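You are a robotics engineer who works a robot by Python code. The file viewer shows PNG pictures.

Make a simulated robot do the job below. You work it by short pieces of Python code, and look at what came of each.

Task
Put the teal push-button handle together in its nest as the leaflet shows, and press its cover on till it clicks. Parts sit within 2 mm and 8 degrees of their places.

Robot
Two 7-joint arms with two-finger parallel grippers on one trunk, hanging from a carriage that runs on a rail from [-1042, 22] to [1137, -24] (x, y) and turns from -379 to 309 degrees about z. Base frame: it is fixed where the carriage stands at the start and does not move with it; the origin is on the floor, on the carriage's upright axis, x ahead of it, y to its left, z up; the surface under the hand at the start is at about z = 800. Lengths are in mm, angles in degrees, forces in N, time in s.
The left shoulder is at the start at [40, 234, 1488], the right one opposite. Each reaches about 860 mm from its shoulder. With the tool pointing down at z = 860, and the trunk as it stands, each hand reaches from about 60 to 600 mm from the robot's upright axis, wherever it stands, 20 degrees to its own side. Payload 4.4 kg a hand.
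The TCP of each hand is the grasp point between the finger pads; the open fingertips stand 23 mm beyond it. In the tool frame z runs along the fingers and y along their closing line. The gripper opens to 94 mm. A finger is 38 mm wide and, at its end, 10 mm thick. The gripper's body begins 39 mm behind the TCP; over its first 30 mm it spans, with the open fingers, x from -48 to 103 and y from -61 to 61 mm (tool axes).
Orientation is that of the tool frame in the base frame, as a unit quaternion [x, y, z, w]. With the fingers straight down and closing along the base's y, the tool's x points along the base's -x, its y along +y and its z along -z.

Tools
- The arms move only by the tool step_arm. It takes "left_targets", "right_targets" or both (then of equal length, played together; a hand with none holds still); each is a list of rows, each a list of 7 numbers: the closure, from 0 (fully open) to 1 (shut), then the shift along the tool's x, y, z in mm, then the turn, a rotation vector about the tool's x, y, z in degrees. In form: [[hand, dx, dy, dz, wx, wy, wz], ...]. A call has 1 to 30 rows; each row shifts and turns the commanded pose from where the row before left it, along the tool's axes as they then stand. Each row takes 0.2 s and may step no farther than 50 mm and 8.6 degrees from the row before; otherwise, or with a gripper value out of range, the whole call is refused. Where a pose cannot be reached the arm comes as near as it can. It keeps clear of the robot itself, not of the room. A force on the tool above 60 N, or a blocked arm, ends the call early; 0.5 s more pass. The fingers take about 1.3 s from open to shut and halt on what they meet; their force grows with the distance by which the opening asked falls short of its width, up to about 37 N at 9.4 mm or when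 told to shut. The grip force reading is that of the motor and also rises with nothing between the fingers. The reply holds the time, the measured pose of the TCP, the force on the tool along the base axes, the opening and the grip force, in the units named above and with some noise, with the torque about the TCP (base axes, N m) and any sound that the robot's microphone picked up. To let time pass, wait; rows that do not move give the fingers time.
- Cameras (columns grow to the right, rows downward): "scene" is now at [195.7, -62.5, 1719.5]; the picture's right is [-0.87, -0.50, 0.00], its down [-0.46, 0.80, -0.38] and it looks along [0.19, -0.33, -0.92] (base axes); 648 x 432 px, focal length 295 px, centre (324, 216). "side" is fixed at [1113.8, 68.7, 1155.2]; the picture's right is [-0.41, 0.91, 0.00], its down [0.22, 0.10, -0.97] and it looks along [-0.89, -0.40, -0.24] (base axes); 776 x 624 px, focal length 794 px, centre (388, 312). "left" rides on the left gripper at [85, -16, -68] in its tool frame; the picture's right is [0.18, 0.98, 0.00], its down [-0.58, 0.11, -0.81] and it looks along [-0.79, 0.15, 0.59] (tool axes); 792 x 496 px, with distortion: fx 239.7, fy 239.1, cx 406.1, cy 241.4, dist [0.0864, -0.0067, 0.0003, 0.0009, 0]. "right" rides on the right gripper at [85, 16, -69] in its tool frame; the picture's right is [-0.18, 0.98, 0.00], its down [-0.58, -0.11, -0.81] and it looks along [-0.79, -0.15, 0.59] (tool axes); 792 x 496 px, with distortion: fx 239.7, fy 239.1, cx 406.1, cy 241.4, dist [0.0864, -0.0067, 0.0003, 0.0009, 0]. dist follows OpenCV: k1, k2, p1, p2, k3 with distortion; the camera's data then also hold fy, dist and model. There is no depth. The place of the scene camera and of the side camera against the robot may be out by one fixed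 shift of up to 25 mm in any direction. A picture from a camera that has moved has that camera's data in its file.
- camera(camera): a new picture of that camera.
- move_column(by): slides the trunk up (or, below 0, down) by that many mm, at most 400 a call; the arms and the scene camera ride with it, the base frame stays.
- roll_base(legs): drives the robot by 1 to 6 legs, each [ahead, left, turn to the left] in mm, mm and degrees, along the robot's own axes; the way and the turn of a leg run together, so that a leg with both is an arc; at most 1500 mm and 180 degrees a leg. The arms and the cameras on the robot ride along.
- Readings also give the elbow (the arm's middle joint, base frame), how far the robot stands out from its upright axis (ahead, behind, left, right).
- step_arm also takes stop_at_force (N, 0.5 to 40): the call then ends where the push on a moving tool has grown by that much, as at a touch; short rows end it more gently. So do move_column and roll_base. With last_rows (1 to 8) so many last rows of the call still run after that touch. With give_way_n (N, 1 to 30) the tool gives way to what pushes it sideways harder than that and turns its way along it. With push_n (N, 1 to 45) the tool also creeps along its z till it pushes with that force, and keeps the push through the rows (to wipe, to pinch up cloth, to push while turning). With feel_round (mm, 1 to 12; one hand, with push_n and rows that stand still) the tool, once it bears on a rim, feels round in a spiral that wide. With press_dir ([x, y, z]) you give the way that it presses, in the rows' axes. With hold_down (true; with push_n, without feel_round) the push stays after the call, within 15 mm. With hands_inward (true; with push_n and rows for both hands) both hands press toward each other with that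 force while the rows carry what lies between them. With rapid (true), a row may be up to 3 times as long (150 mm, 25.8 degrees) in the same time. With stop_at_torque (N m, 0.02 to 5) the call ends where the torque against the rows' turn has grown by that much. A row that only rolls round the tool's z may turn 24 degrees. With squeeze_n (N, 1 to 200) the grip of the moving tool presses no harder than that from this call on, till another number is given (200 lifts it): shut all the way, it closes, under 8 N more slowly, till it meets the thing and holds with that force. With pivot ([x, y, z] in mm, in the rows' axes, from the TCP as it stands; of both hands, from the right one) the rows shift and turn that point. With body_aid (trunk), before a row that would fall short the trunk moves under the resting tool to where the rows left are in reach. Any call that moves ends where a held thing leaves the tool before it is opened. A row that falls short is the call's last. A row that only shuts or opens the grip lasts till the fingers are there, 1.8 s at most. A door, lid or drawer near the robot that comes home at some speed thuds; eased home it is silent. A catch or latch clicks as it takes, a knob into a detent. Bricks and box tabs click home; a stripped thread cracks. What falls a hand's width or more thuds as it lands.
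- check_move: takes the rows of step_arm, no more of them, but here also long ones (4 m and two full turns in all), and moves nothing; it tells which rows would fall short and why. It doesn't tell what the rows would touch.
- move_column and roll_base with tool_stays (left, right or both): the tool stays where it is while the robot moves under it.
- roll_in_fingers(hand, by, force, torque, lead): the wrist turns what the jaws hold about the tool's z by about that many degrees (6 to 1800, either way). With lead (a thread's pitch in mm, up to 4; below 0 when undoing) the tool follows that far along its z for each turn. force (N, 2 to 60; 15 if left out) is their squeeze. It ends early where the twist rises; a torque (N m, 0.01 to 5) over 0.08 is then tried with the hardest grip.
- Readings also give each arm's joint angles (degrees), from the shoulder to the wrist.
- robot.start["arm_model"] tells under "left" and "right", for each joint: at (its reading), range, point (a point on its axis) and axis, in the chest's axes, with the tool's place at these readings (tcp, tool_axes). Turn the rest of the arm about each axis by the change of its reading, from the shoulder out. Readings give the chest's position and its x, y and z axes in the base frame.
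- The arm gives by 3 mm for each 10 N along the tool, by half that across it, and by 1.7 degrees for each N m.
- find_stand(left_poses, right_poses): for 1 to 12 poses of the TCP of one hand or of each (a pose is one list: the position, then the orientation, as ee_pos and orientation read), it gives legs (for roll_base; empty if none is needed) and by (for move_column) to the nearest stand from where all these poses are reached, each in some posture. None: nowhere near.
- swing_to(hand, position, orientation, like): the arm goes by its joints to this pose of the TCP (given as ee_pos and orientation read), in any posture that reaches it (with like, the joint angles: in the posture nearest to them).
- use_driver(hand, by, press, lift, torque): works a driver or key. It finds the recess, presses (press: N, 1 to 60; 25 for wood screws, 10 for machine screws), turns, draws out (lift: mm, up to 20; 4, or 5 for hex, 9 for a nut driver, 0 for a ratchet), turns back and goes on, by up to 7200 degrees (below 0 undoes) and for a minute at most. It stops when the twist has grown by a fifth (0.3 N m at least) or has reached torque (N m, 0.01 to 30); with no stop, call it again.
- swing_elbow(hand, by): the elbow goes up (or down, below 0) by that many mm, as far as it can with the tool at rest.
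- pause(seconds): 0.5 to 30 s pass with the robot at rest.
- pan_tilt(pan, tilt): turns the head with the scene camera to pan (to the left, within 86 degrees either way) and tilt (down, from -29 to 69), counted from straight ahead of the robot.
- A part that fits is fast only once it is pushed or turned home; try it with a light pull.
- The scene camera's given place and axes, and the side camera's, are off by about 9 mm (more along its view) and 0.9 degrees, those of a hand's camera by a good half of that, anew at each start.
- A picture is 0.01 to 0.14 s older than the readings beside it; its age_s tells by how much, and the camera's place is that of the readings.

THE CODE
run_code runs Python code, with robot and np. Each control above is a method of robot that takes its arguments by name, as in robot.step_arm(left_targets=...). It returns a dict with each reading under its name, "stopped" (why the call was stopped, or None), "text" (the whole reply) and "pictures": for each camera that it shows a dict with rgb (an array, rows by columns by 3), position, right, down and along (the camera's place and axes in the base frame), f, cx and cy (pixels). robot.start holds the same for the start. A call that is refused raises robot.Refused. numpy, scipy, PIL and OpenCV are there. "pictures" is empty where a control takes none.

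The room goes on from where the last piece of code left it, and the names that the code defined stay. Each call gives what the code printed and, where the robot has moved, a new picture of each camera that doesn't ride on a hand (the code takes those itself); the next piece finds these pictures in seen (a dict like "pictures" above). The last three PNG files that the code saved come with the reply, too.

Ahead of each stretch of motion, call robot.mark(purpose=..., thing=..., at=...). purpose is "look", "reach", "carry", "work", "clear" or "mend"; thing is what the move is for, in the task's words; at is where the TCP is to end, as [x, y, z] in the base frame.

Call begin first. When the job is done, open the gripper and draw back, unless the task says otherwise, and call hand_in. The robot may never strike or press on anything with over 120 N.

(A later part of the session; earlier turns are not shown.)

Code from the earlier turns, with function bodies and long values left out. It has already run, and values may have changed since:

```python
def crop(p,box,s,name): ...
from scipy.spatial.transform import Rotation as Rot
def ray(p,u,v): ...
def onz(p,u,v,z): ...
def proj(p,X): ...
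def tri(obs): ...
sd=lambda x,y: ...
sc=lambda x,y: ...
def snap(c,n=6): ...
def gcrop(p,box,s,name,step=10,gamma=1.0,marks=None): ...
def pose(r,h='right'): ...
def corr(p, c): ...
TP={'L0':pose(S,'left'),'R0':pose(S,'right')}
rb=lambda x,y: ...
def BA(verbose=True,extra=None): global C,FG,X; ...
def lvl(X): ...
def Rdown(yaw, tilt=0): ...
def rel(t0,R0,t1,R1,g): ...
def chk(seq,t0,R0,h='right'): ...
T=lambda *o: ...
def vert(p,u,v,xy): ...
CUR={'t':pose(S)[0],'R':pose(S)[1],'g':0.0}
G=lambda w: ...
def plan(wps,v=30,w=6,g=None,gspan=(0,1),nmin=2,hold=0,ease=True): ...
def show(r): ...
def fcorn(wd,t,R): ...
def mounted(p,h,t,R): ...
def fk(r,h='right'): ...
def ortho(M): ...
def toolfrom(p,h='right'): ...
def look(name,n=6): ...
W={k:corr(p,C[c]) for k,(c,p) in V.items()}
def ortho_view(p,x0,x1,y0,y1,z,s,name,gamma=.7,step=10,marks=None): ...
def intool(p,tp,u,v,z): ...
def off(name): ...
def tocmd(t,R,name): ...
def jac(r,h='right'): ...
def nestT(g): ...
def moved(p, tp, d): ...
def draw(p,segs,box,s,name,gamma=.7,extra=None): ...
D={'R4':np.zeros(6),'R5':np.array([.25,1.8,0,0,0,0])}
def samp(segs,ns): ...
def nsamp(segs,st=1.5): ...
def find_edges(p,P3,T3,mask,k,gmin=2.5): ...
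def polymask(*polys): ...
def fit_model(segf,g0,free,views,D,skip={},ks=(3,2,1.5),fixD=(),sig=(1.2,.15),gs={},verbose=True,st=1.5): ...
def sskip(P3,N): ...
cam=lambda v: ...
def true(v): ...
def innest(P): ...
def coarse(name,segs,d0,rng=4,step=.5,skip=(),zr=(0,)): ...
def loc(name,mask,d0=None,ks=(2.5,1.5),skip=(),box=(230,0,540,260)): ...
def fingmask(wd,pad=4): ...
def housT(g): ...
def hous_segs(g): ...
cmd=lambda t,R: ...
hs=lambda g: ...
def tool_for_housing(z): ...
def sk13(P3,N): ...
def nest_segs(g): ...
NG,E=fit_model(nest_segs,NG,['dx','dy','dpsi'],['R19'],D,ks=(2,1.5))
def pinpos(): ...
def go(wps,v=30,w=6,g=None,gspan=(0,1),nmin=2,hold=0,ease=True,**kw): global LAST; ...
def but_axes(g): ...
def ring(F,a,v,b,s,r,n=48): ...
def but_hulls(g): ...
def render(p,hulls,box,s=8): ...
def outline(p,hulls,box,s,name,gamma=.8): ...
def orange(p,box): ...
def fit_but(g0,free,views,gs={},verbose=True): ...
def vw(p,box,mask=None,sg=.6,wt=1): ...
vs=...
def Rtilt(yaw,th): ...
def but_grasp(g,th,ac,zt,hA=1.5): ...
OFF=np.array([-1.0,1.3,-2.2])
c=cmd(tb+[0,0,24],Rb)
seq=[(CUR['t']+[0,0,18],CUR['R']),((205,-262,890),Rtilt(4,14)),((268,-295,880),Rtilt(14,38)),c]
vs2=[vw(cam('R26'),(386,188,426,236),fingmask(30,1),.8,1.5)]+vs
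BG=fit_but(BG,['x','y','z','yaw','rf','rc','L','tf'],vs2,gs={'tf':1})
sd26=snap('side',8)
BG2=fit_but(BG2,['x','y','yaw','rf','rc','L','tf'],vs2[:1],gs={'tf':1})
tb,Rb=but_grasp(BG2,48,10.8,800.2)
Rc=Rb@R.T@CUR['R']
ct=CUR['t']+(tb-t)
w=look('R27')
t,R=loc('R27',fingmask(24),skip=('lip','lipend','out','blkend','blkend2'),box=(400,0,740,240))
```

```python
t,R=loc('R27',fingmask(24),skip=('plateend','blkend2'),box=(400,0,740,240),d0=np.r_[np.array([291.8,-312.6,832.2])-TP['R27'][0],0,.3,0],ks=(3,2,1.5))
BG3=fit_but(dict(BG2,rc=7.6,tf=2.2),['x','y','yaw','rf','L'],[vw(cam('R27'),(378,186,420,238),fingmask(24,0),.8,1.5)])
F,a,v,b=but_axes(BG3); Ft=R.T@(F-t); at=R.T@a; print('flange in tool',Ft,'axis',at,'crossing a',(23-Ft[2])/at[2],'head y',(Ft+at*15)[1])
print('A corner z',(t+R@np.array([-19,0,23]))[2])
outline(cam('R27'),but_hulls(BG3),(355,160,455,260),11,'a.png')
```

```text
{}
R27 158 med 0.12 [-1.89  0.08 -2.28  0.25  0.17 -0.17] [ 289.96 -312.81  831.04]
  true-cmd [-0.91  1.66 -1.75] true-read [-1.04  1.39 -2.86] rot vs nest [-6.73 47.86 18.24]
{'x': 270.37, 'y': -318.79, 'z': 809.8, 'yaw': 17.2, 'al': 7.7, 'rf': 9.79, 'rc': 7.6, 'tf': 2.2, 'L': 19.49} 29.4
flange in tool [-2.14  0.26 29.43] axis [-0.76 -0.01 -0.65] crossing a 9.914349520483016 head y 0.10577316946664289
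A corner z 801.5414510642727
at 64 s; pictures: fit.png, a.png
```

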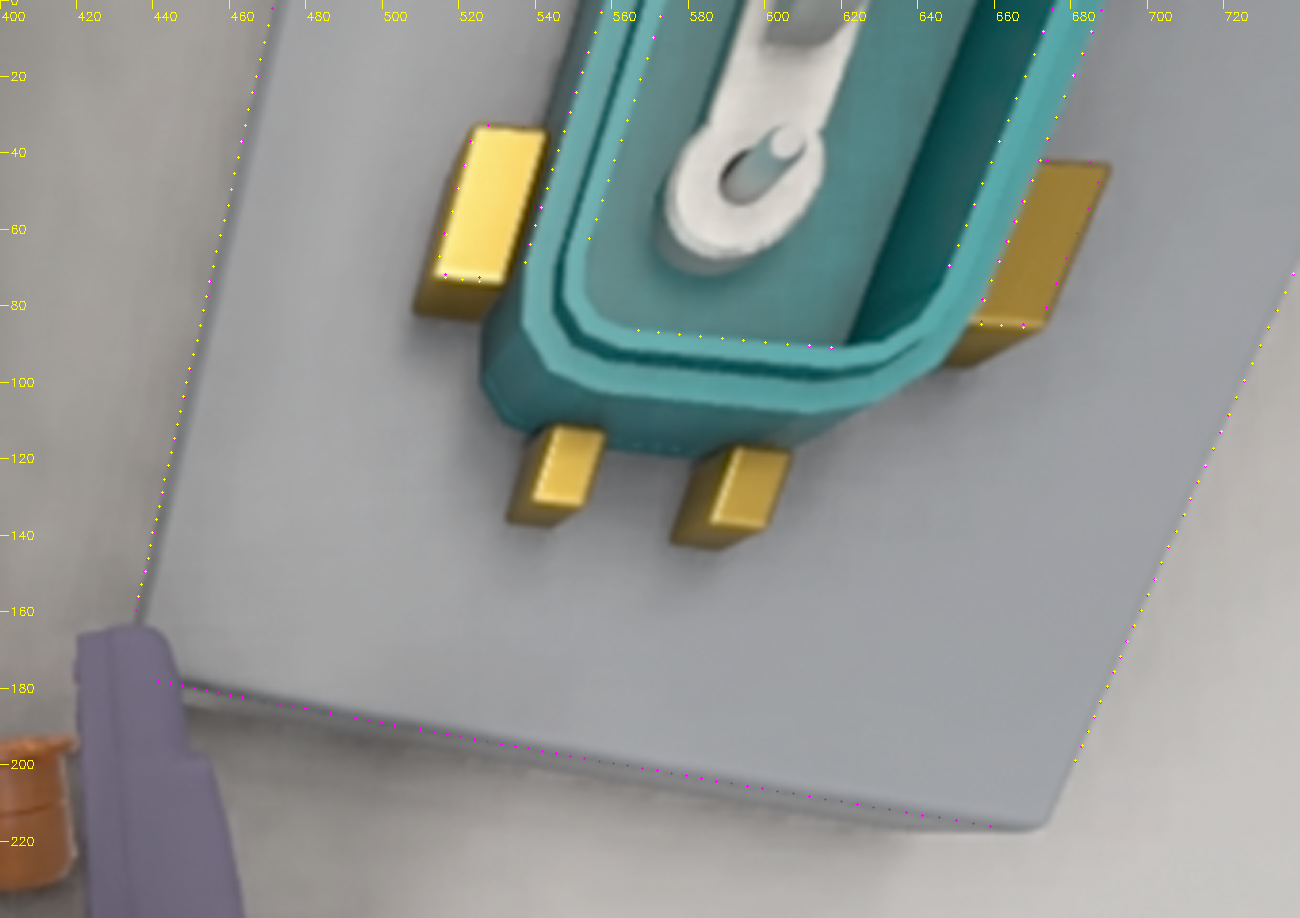

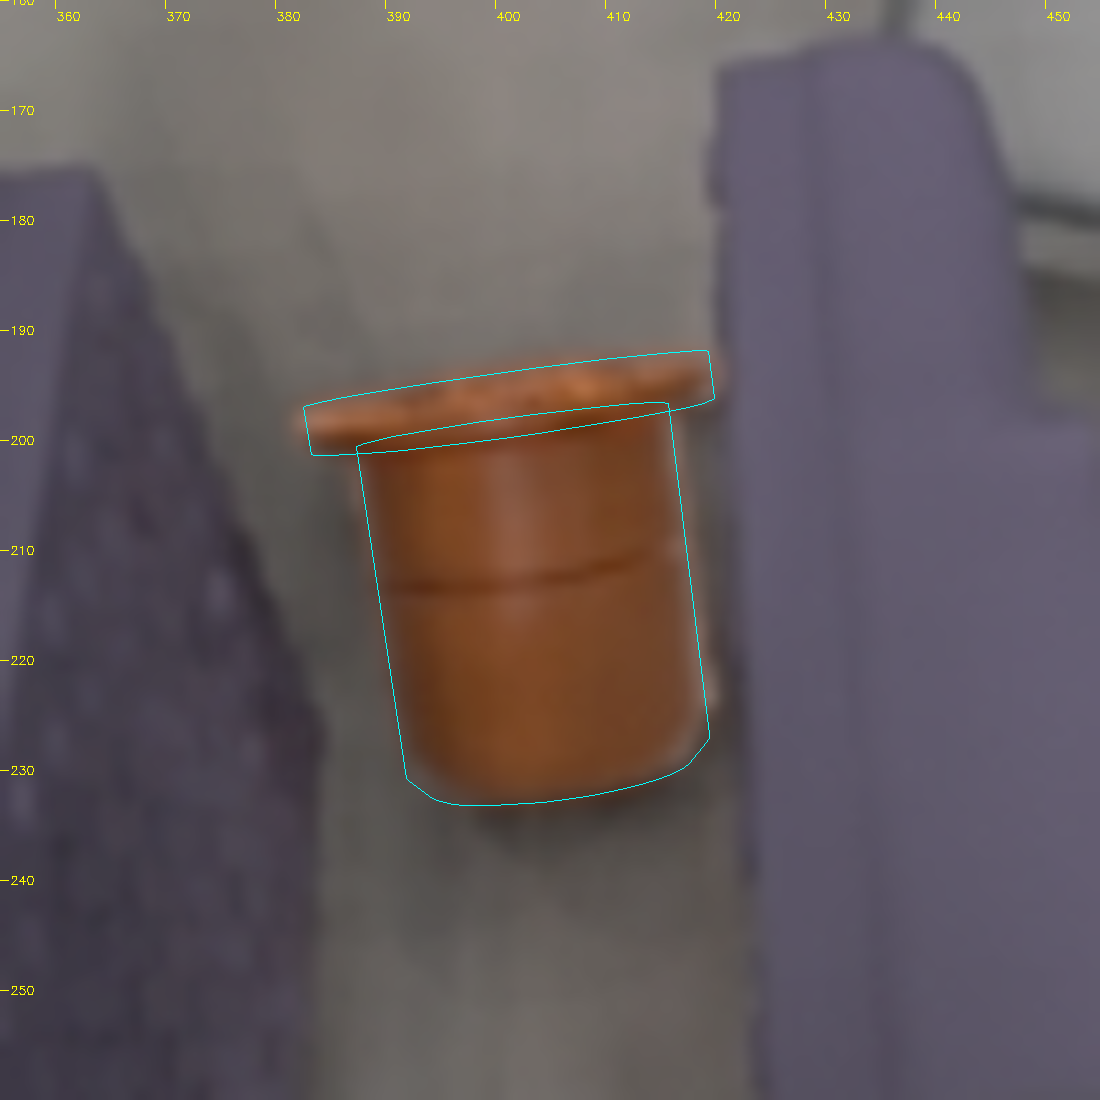

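```python
r=robot.step_arm(right_targets=[[1,0,0,0,0,0,0]],squeeze_n=14); LAST=r; CUR['g']=1.0; show(r)
w=look('R28'); TP['R28']=TP['R27']; W['R28']=dict(W['R27'],rgb=w['rgb']); D['R28']=D['R27']
outline(cam('R28'),but_hulls(BG3),(355,160,455,260),11,'a.png',gamma=.6)
```

```text
t 65.9 pos [ 290.8 -314.3  833.8] cmd [ 290.86 -314.47  832.79] rot err [ 0.06 -0.04 -0.02] F [-0.3, -1.1, 0.3] M [-0.03, -0.03, 0.04] w 14.9 gf 11.1 stopped None
   joints [20.2, 23.4, -54.4, 51.1, 44.5, -99.4, 5.7] chest [0.6, 0.2, 1488.0] {'left_mean force': [0.22, 0.09, 0.09], 'right_mean force': [0.05, -0.17, -0.1], "right joints allow a turn about the tool's z of": [200.0, -180.0]}
R28 true [ 291.72 -312.92  833.22] true-cmd [0.86 1.55 0.43] rot [ 0.01  0.07 -0.03]
at 66 s; pictures: scene, side, R28.png, a.png
```

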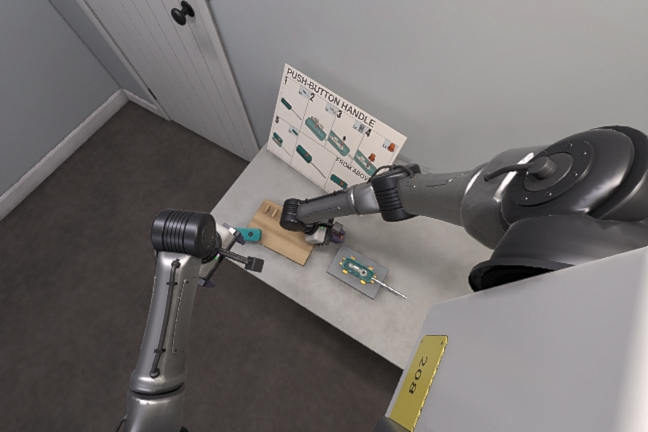

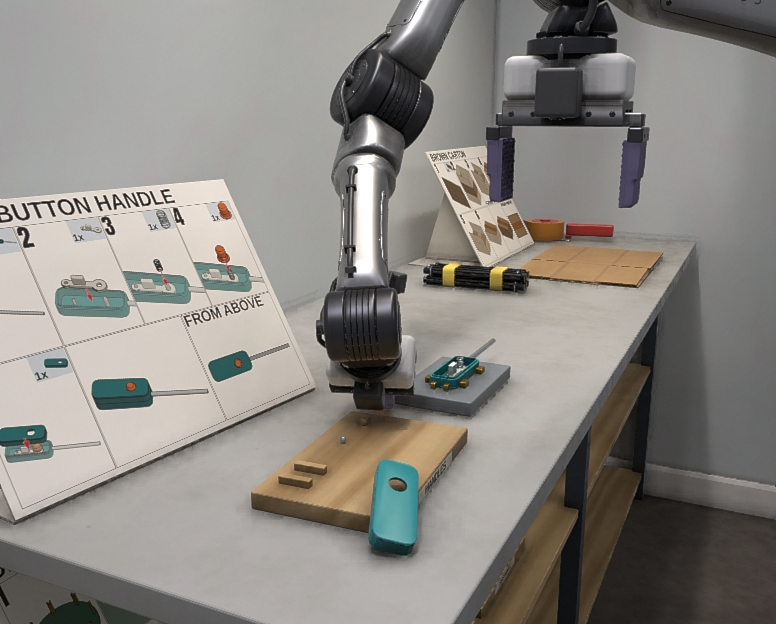

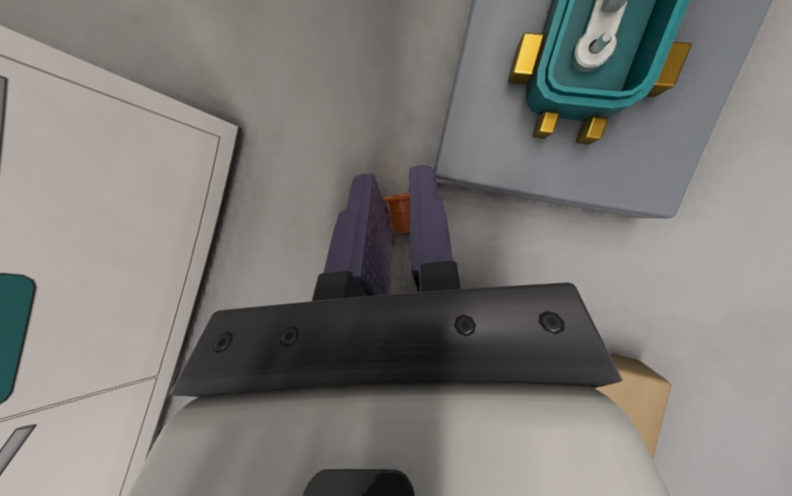

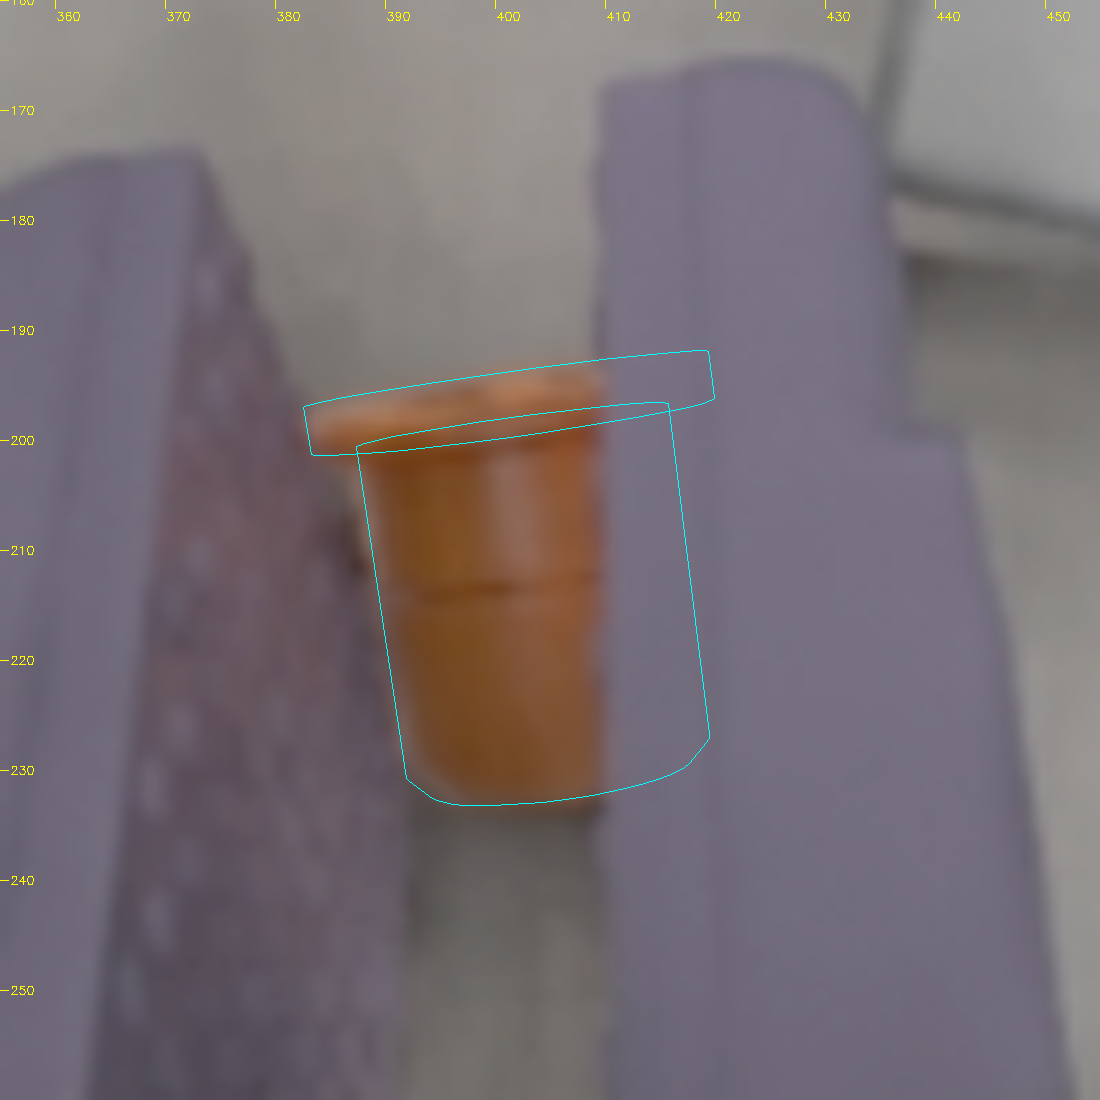

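```python
bt=np.cross(at,[0,1,0]); bt/=np.linalg.norm(bt)
rimT=ring(Ft,at,np.array([0,1.,0]),bt,0,9.7)
for th in(-24,-26,-28,-30):
    R2=Rtilt(2,th); print(th,'rim',(rimT@R2.T)[:,2].min().round(1),'B',(R2@[19,0,23])[2].round(1),'tilt',np.degrees(np.arccos((R2@at)[2])).round(1))
R2=Rtilt(2,-27); low=(rimT@R2.T); low=low[low[:,2].argmin()]
t2=np.array([309,-345,800.2+4])-low; print(t2)
OFF=np.array([-.9,1.6,-2.0]); QO=Rot.from_rotvec(np.radians([0,.2,0])).as_matrix()
def via(th,yaw,Fw): R=Rtilt(yaw,th); return cmd(np.array(Fw)-R@Ft,R)
seq=[(CUR['t']+[1.5,0,7],CUR['R']),via(30,14,(281,-327,824)),via(5,8,(292,-338,824)),via(-18,4,(299,-344,817)),cmd(t2,R2)]
chk(seq,CUR['t'],CUR['R'])
robot.mark(purpose='carry',thing='button',at=(t2-OFF-[0,0,4]).round(1).tolist())
r=go(seq,v=14,w=6.5)
w=look('R29'); gcrop(w,(355,160,455,260),11,'a.png',gamma=.6)
sd=snap('side',8); gcrop(sd,(320,350,400,430),14,'b.png',gamma=.7,step=5)
```

```text
-24 rim -30.2 B -28.7 tilt 25.6
-26 rim -29.4 B -29.0 tilt 23.6
-28 rim -28.5 B -29.2 tilt 21.6
-30 rim -27.7 B -29.4 tilt 19.6
[ 284.8  -346.1   833.17]
every row is in reach
t 69.4 pos [ 286.7 -348.2  834.3] cmd [ 285.7  -347.7   835.17] rot err [0.02 0.02 0.36] F [-0.6, -0.6, 0.2] M [-0.02, -0.01, -0.02] w 14.9 gf 11.0 stopped None
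   joints [-16.3, 37.6, -29.8, 87.5, 6.0, -31.9, 39.5] chest [0.6, 0.1, 1487.9] {"right joints allow a turn about the tool's z of": [180.0, -310.0]}
R29 true [ 286.27 -347.03  834.11] true-cmd [ 0.57  0.68 -1.06] rot [0.06 0.09 0.32]
at 69 s; pictures: scene, side, R29.png, a.png, b.png
```

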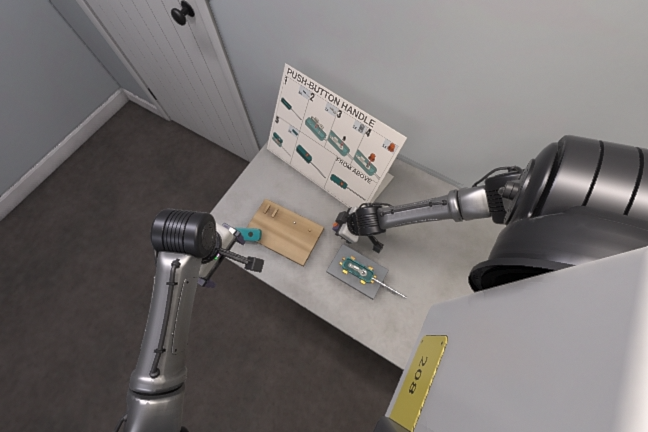

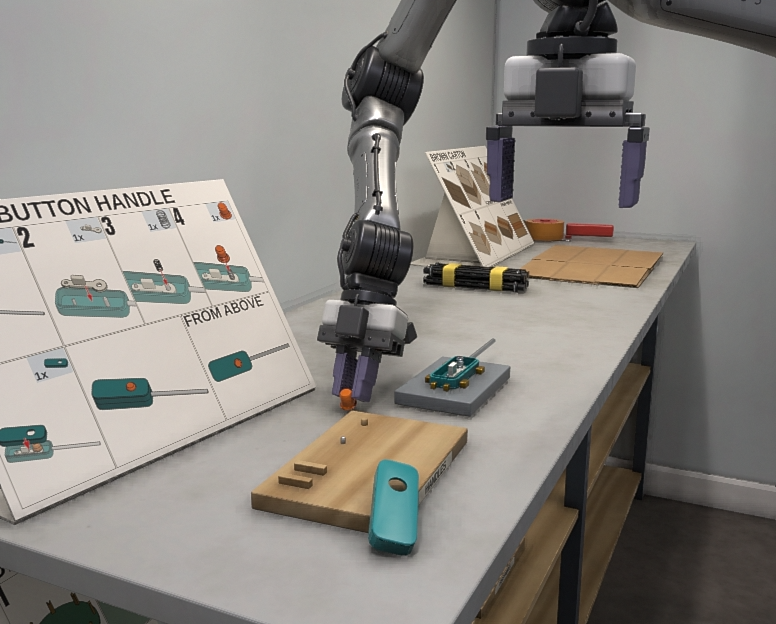

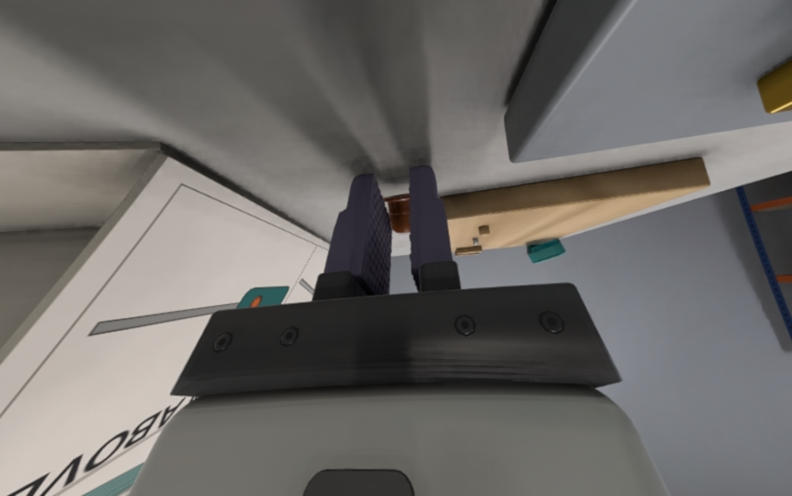

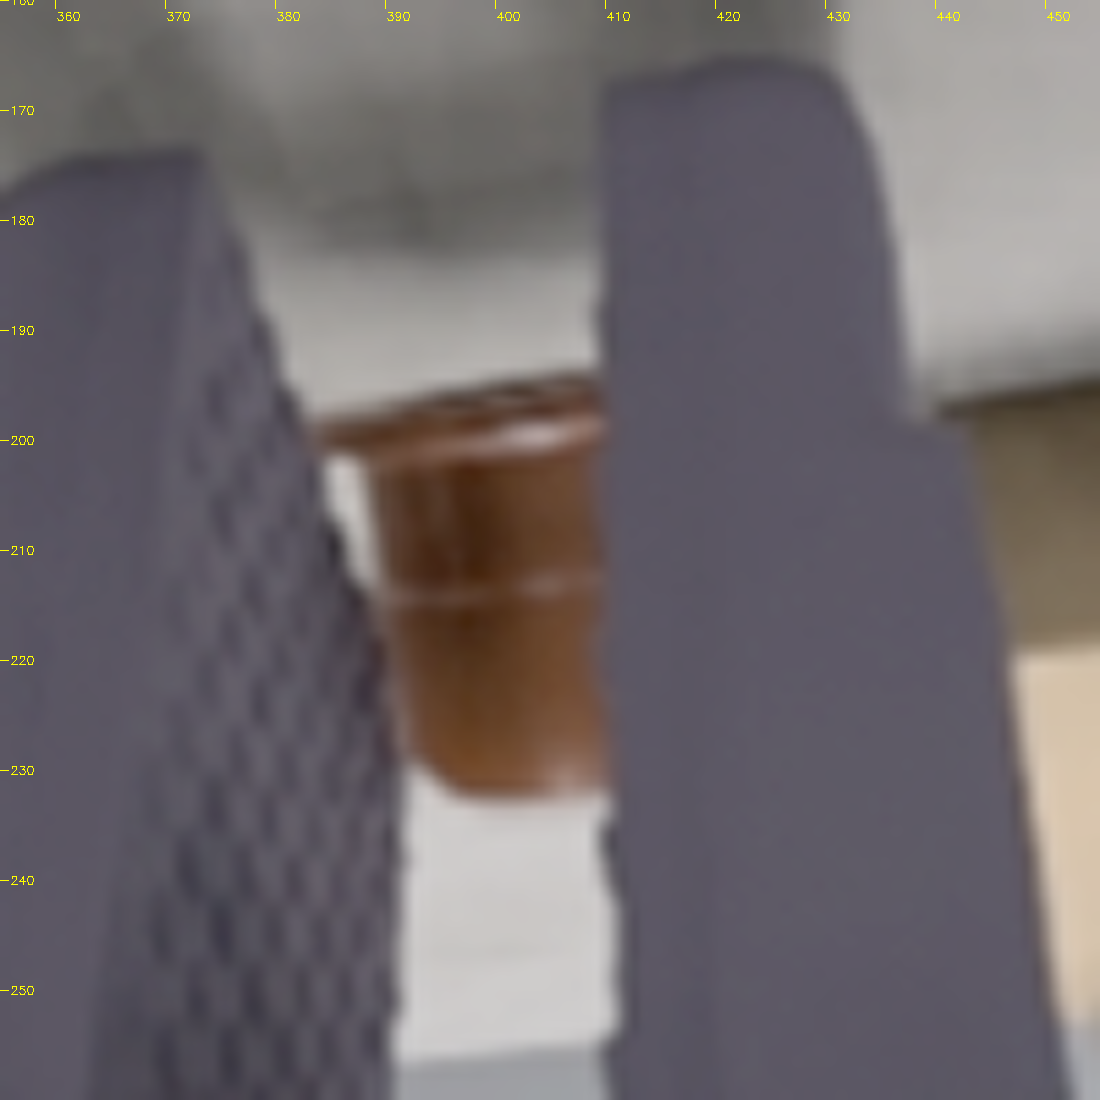

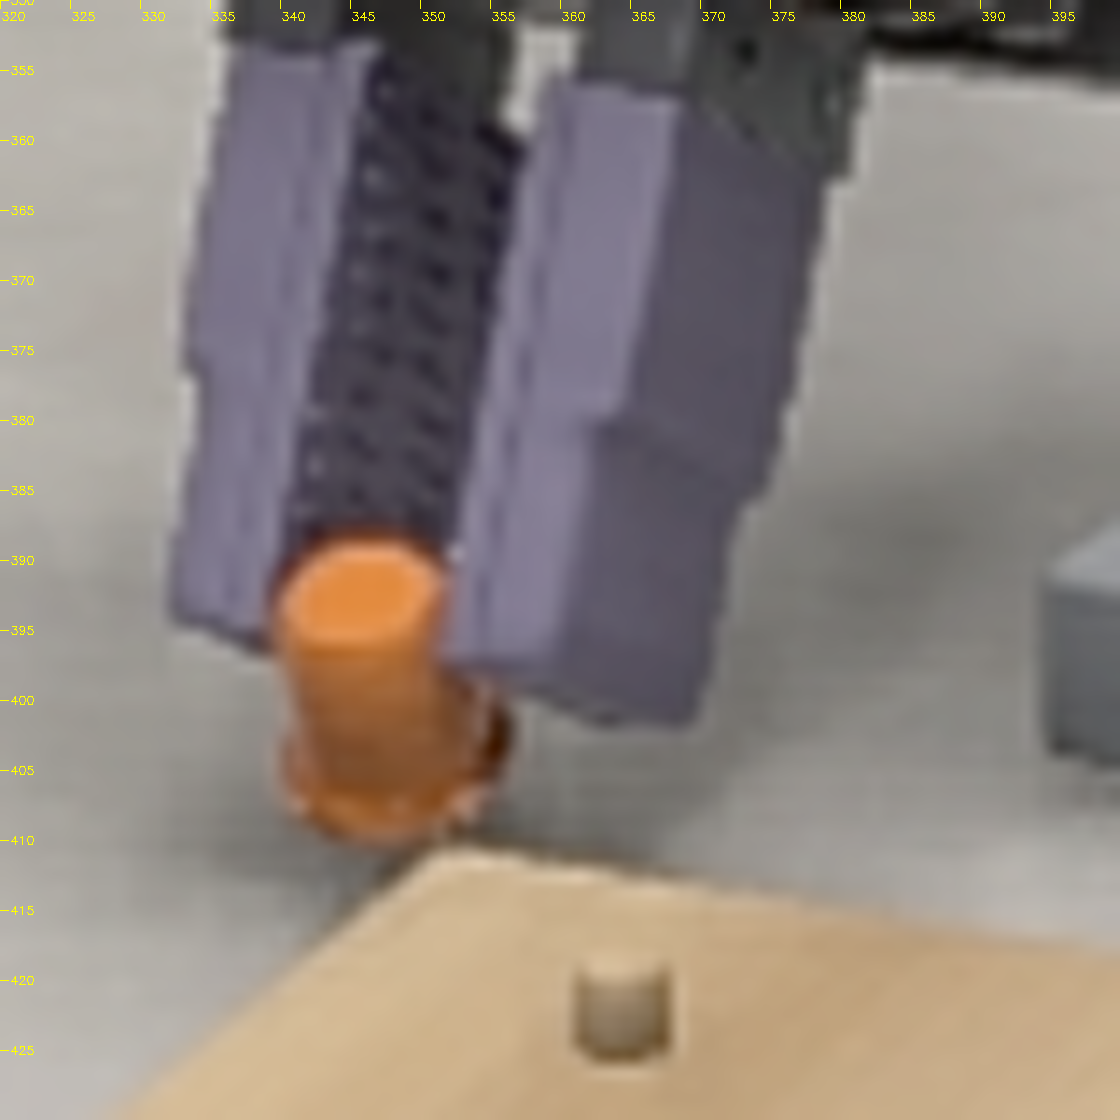

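```python
c0=CUR['t'].copy(); Rc=CUR['R'].copy(); z0=LAST['right_ee_pos'][2]
r=go([(c0+[0,0,-6.5],Rc)],v=1.1,ease=False,stop_at_force=2.5)
print('sank',z0-r['right_ee_pos'][2])
if r['stopped']: CUR['t']=c0-[0,0,z0-r['right_ee_pos'][2]]
w=look('R30'); gcrop(w,(355,160,455,260),11,'a.png',gamma=.6)
sd=snap('side',8); gcrop(sd,(320,350,400,430),14,'b.png',gamma=.7,step=5)
```

```text
t 71.4 pos [ 286.2 -347.1  830.1] cmd [ 285.7  -347.7   828.67] rot err [0.16 0.02 0.28] F [0.2, -0.4, 0.7] M [0.0, -0.01, 0.01] w 14.9 gf 11.0 stopped stopped in row 6 (right hand): the force on the tool changed by as much as was asked; the commanded pose now lies on the row's line, as far along as the tool got
   joints [-15.9, 37.0, -30.0, 86.1, 6.0, -31.1, 39.2] chest [0.6, 0.2, 1487.9] {"right joints allow a turn about the tool's z of": [180.0, -310.0], 'stopped in row 6 (right hand)': "the force on the tool changed by as much as was asked; the commanded pose now lies on the row's line, as far along as the tool got"}
STOPPED after 6 planned rows
sank 4.199999999999932
R30 true [ 288.28 -347.56  828.14] true-cmd [ 2.58  0.14 -2.83] rot [0.14 0.01 0.23]
at 71 s; pictures: scene, side, R30.png, a.png, b.png
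```

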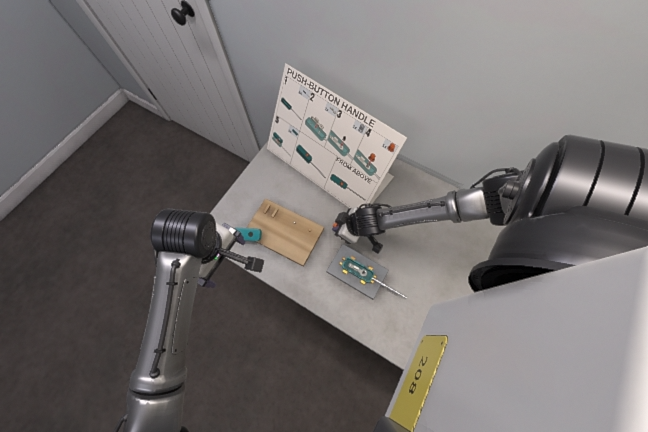

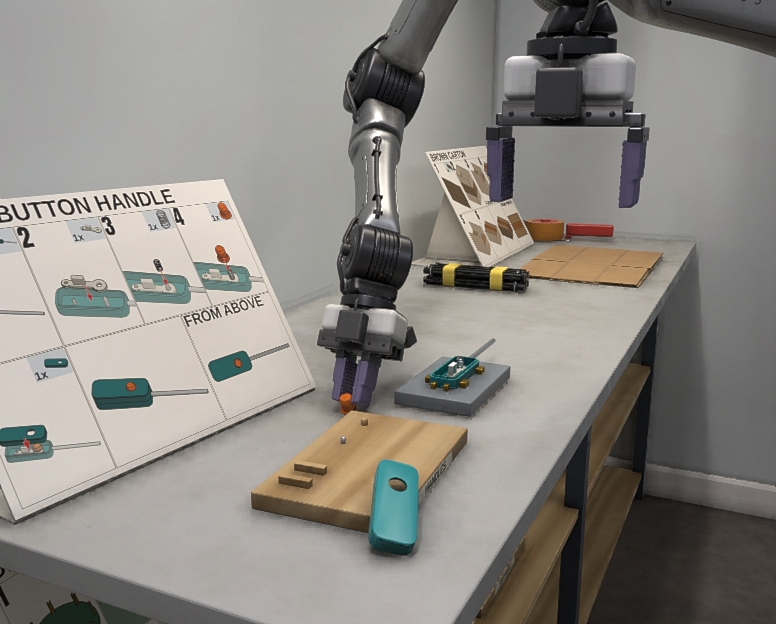

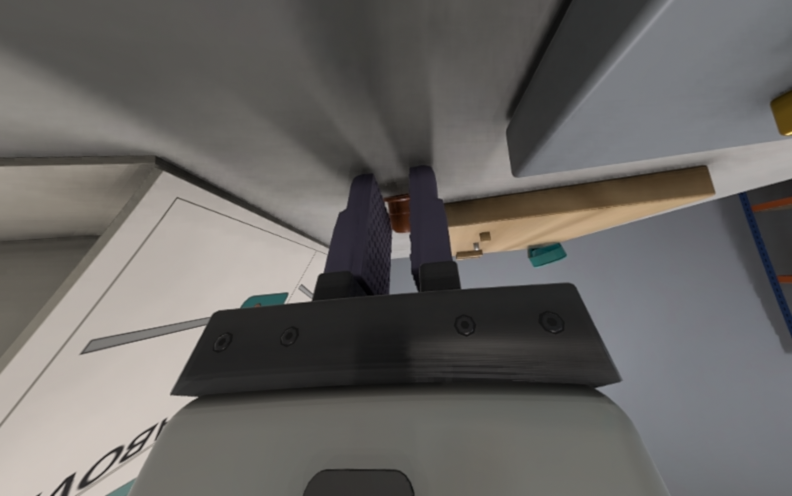

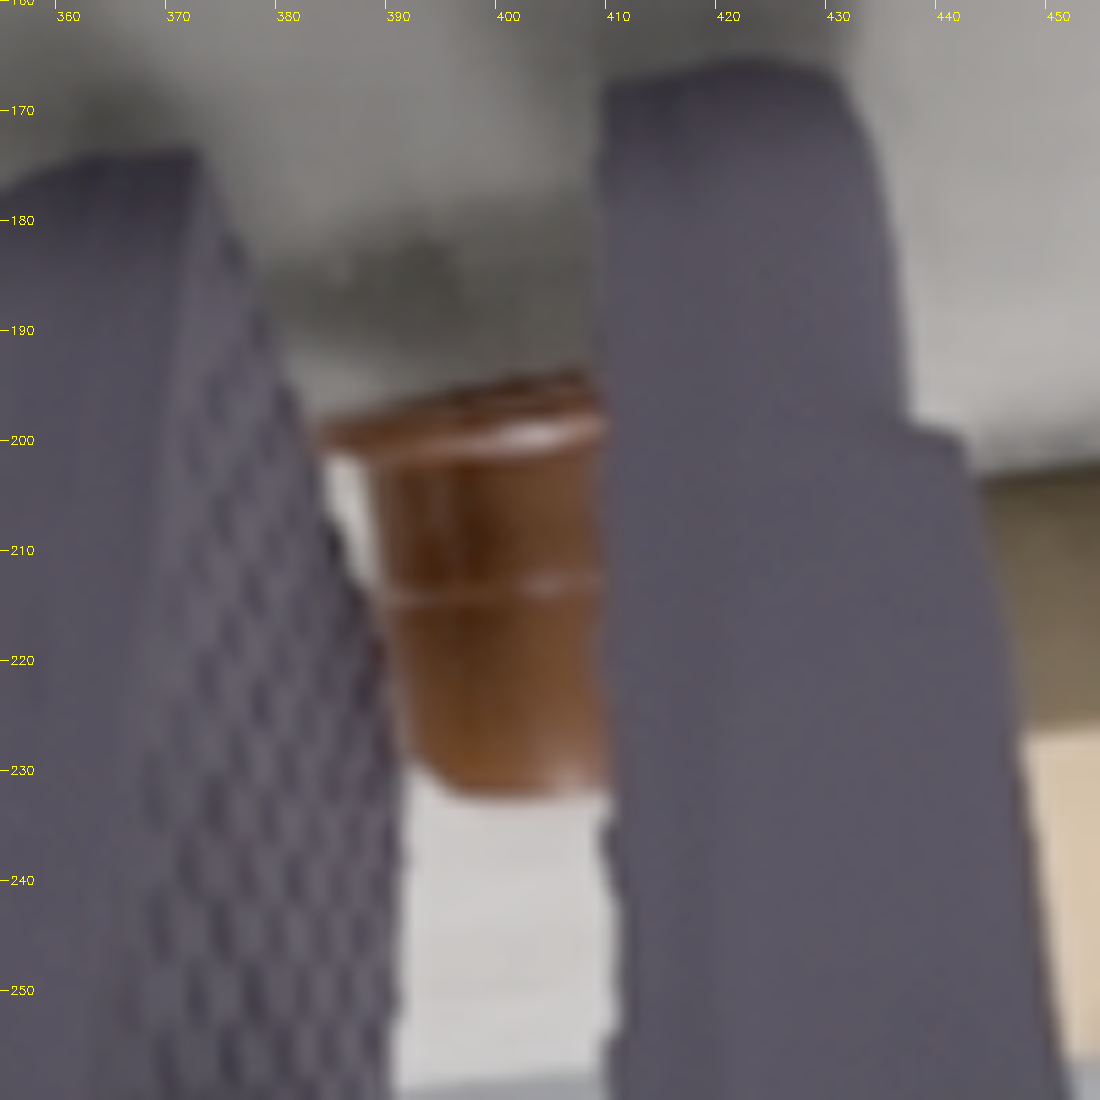

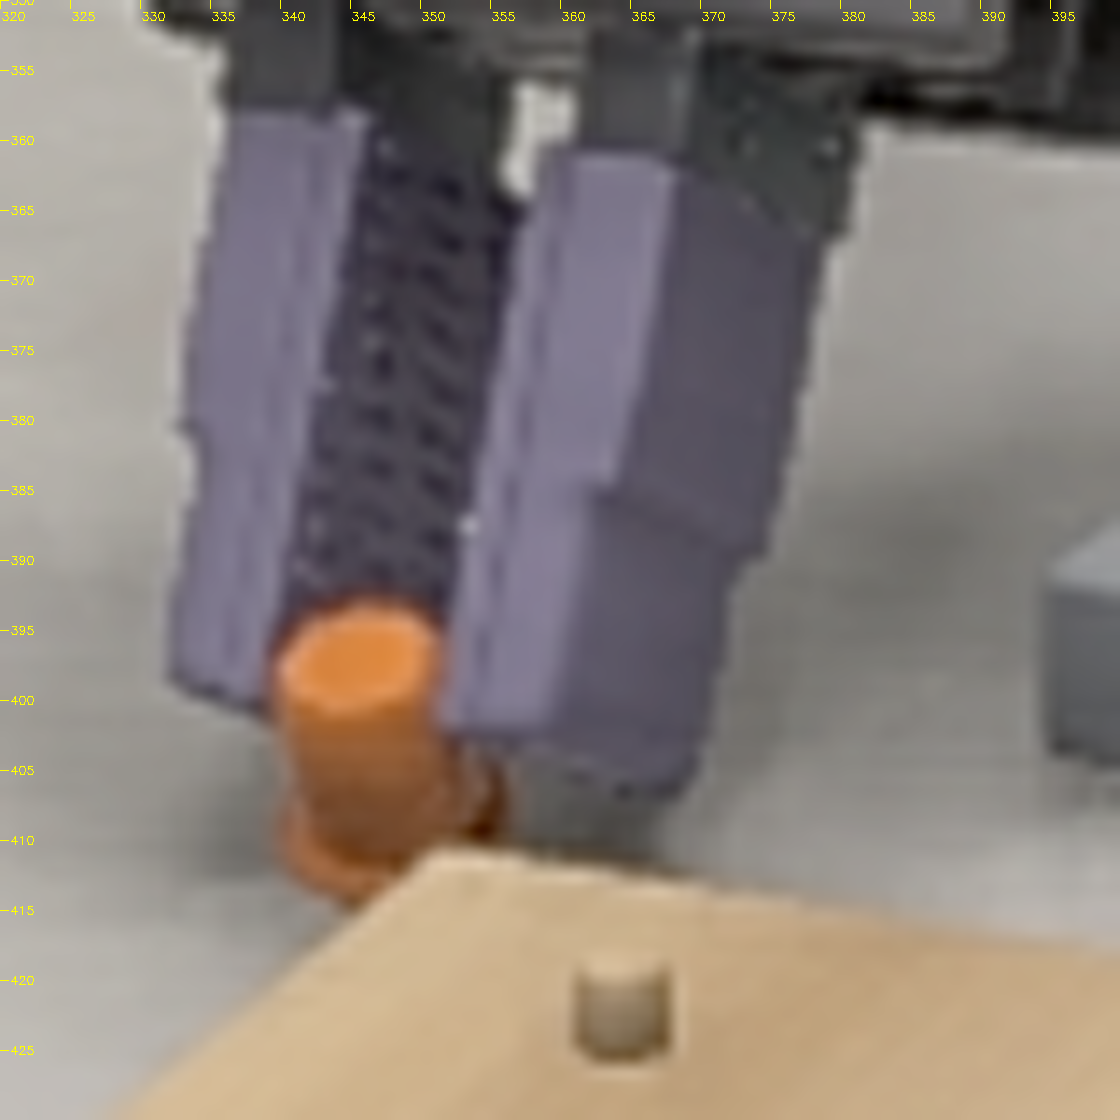

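```python
CUR['t']=c0-[0,0,5.2]
r=robot.step_arm(right_targets=[[G(28),0,0,0,0,0,0]]); LAST=r; CUR['g']=G(28); show(r)
w=look('R31'); gcrop(w,(345,150,465,260),9,'a.png',gamma=.6)
sd31=snap('side',8); gcrop(sd31,(320,350,400,430),14,'b.png',gamma=.7,step=5)
```

```text
t 72.1 pos [ 286.3 -347.1  830.1] cmd [ 285.7  -347.7   829.97] rot err [-0.28 -0.35  0.17] F [0.3, 0.2, 1.3] M [-0.02, 0.01, -0.03] w 27.9 gf 0.0 stopped None
   joints [-16.1, 36.7, -29.6, 86.1, 5.0, -31.2, 39.4] chest [0.6, 0.2, 1487.9] {'left_mean force': [-0.02, -0.08, 0.04], 'right_mean force': [0.07, 0.21, 0.53], "right joints allow a turn about the tool's z of": [180.0, -310.0]}
R31 true [ 286.97 -347.75  828.45] true-cmd [ 1.27 -0.05 -1.52] rot [-0.18 -0.28  0.15]
at 72 s; pictures: scene, side, R31.png, a.png, b.png
```

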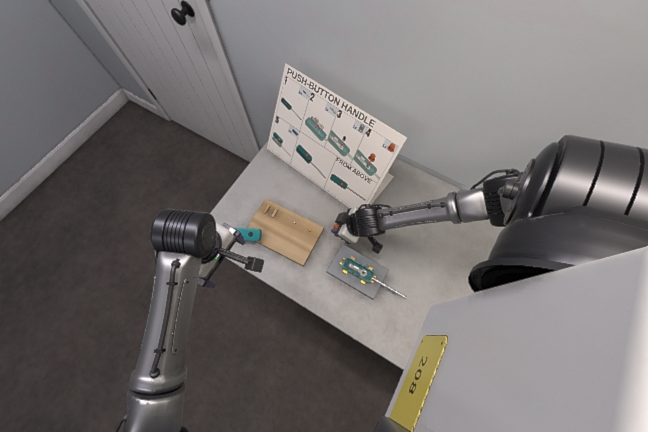

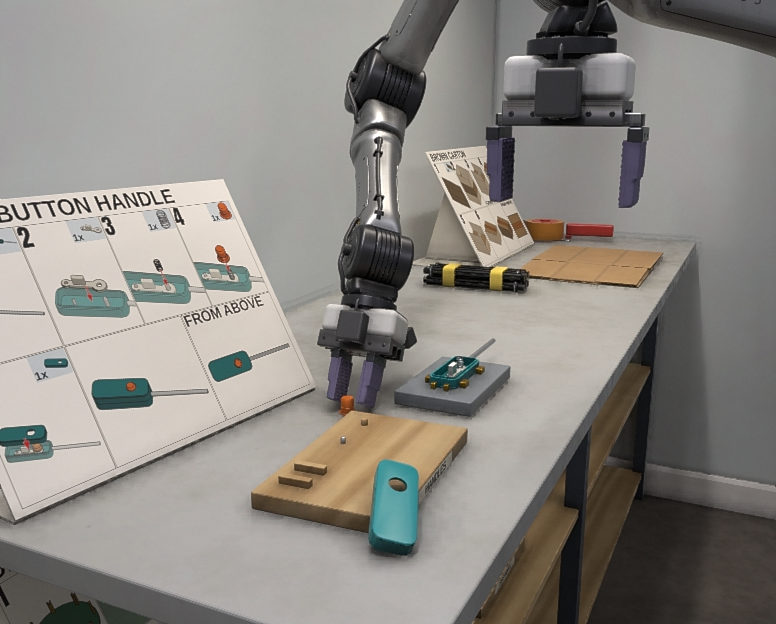

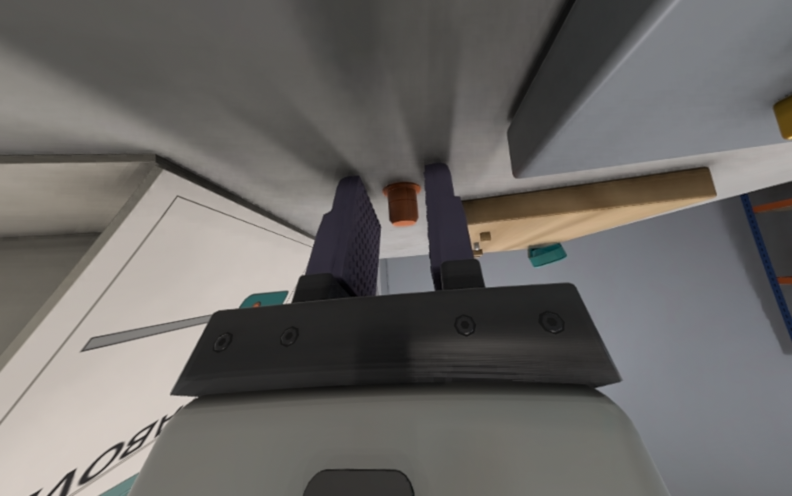

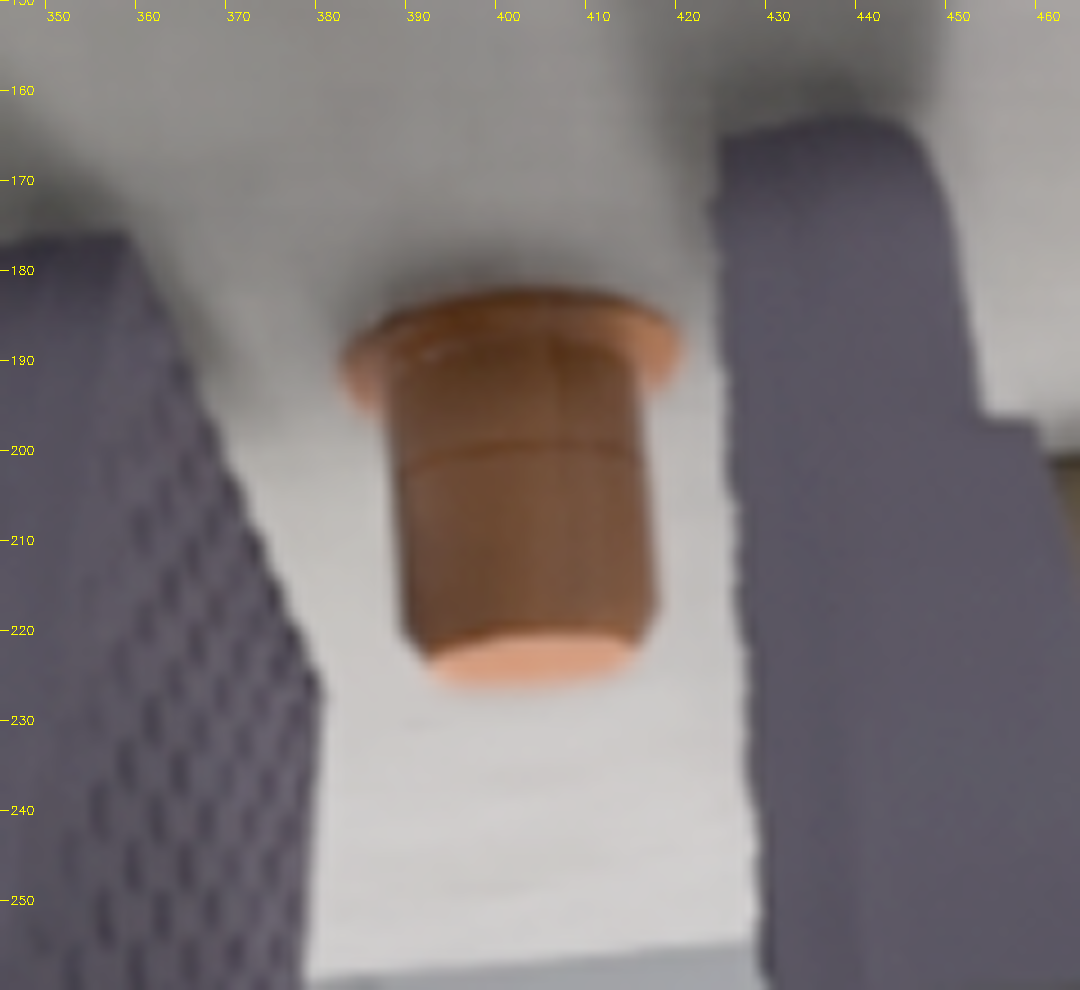

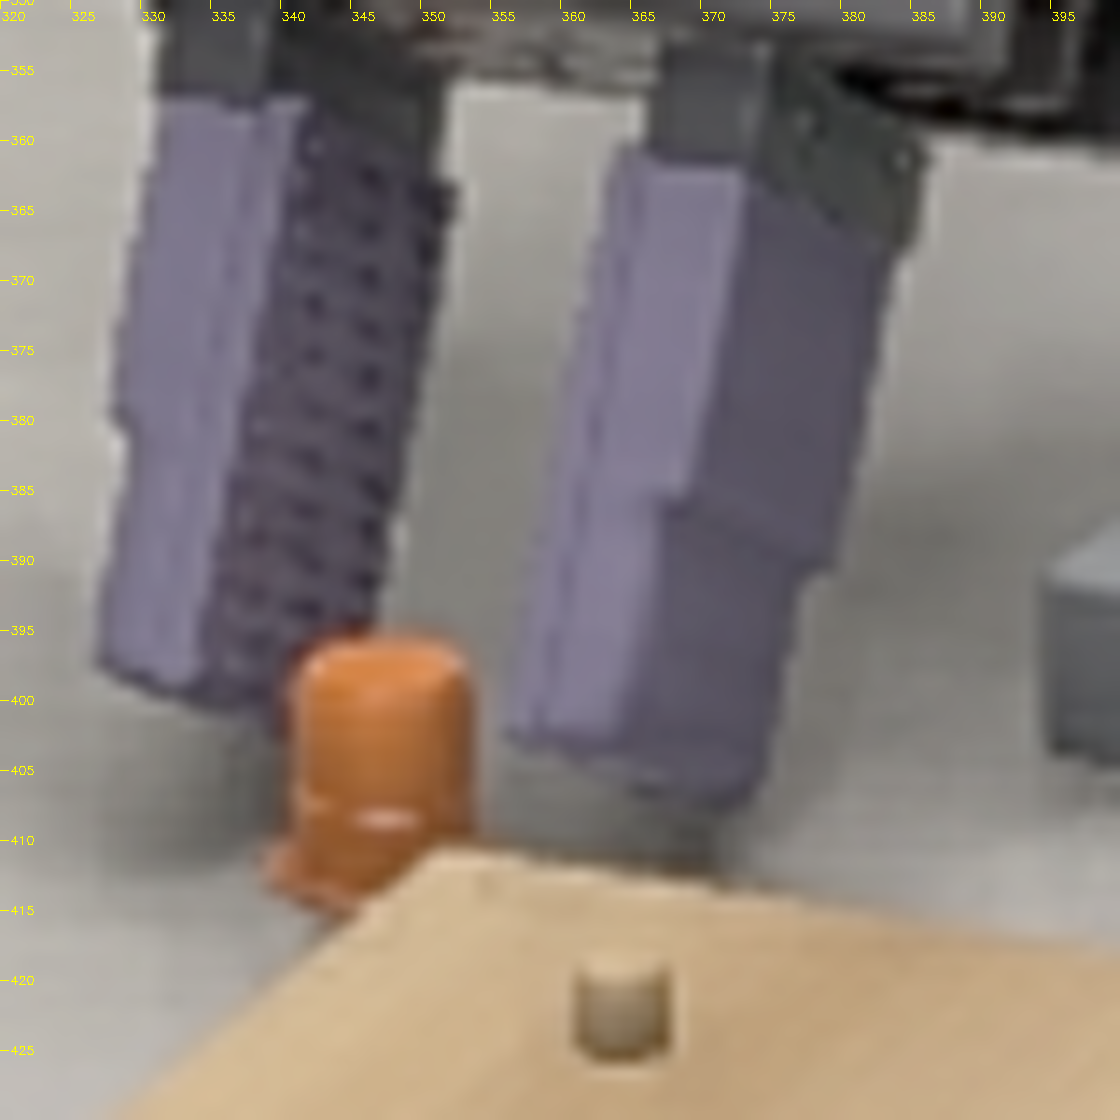

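```python
def but_hulls(g):
    F,a,v,b=but_axes(g)
    return [np.r_[ring(F,a,v,b,0,g['rf']),ring(F,a,v,b,g['tf'],g['rf'])],np.r_[ring(F,a,v,b,g['tf'],g['rc']),ring(F,a,v,b,g['L']-2.2,g['rc']),ring(F,a,v,b,g['L'],g['rc']-1.4)]]
t,R=TP['R31']; zt=(t+R@np.array([19,0,23]))[2]; print('table by touch',zt)
BU=dict(x=301,y=-347,z=zt,yaw=0,al=-90,rf=9.8,rc=7.6,tf=2.0,L=19.4)
BU=fit_but(BU,['x','y','z'],[vw(w,(378,176,424,232),fingmask(28,0),.8,1.5)])
outline(w,but_hulls(BU),(365,165,440,240),14,'a.png',gamma=.6)
outline(corr(sd31,C['side']),but_hulls(BU),(330,385,370,425),24,'b.png',gamma=.6)
```

```text
table by touch 799.2823162484151
{'x': 307.95, 'y': -347.01, 'z': 798.31, 'yaw': 0.0, 'al': -90.0, 'rf': 9.8, 'rc': 7.6, 'tf': 2.0, 'L': 19.4} 24.2
at 72 s; pictures: a.png, b.png
```

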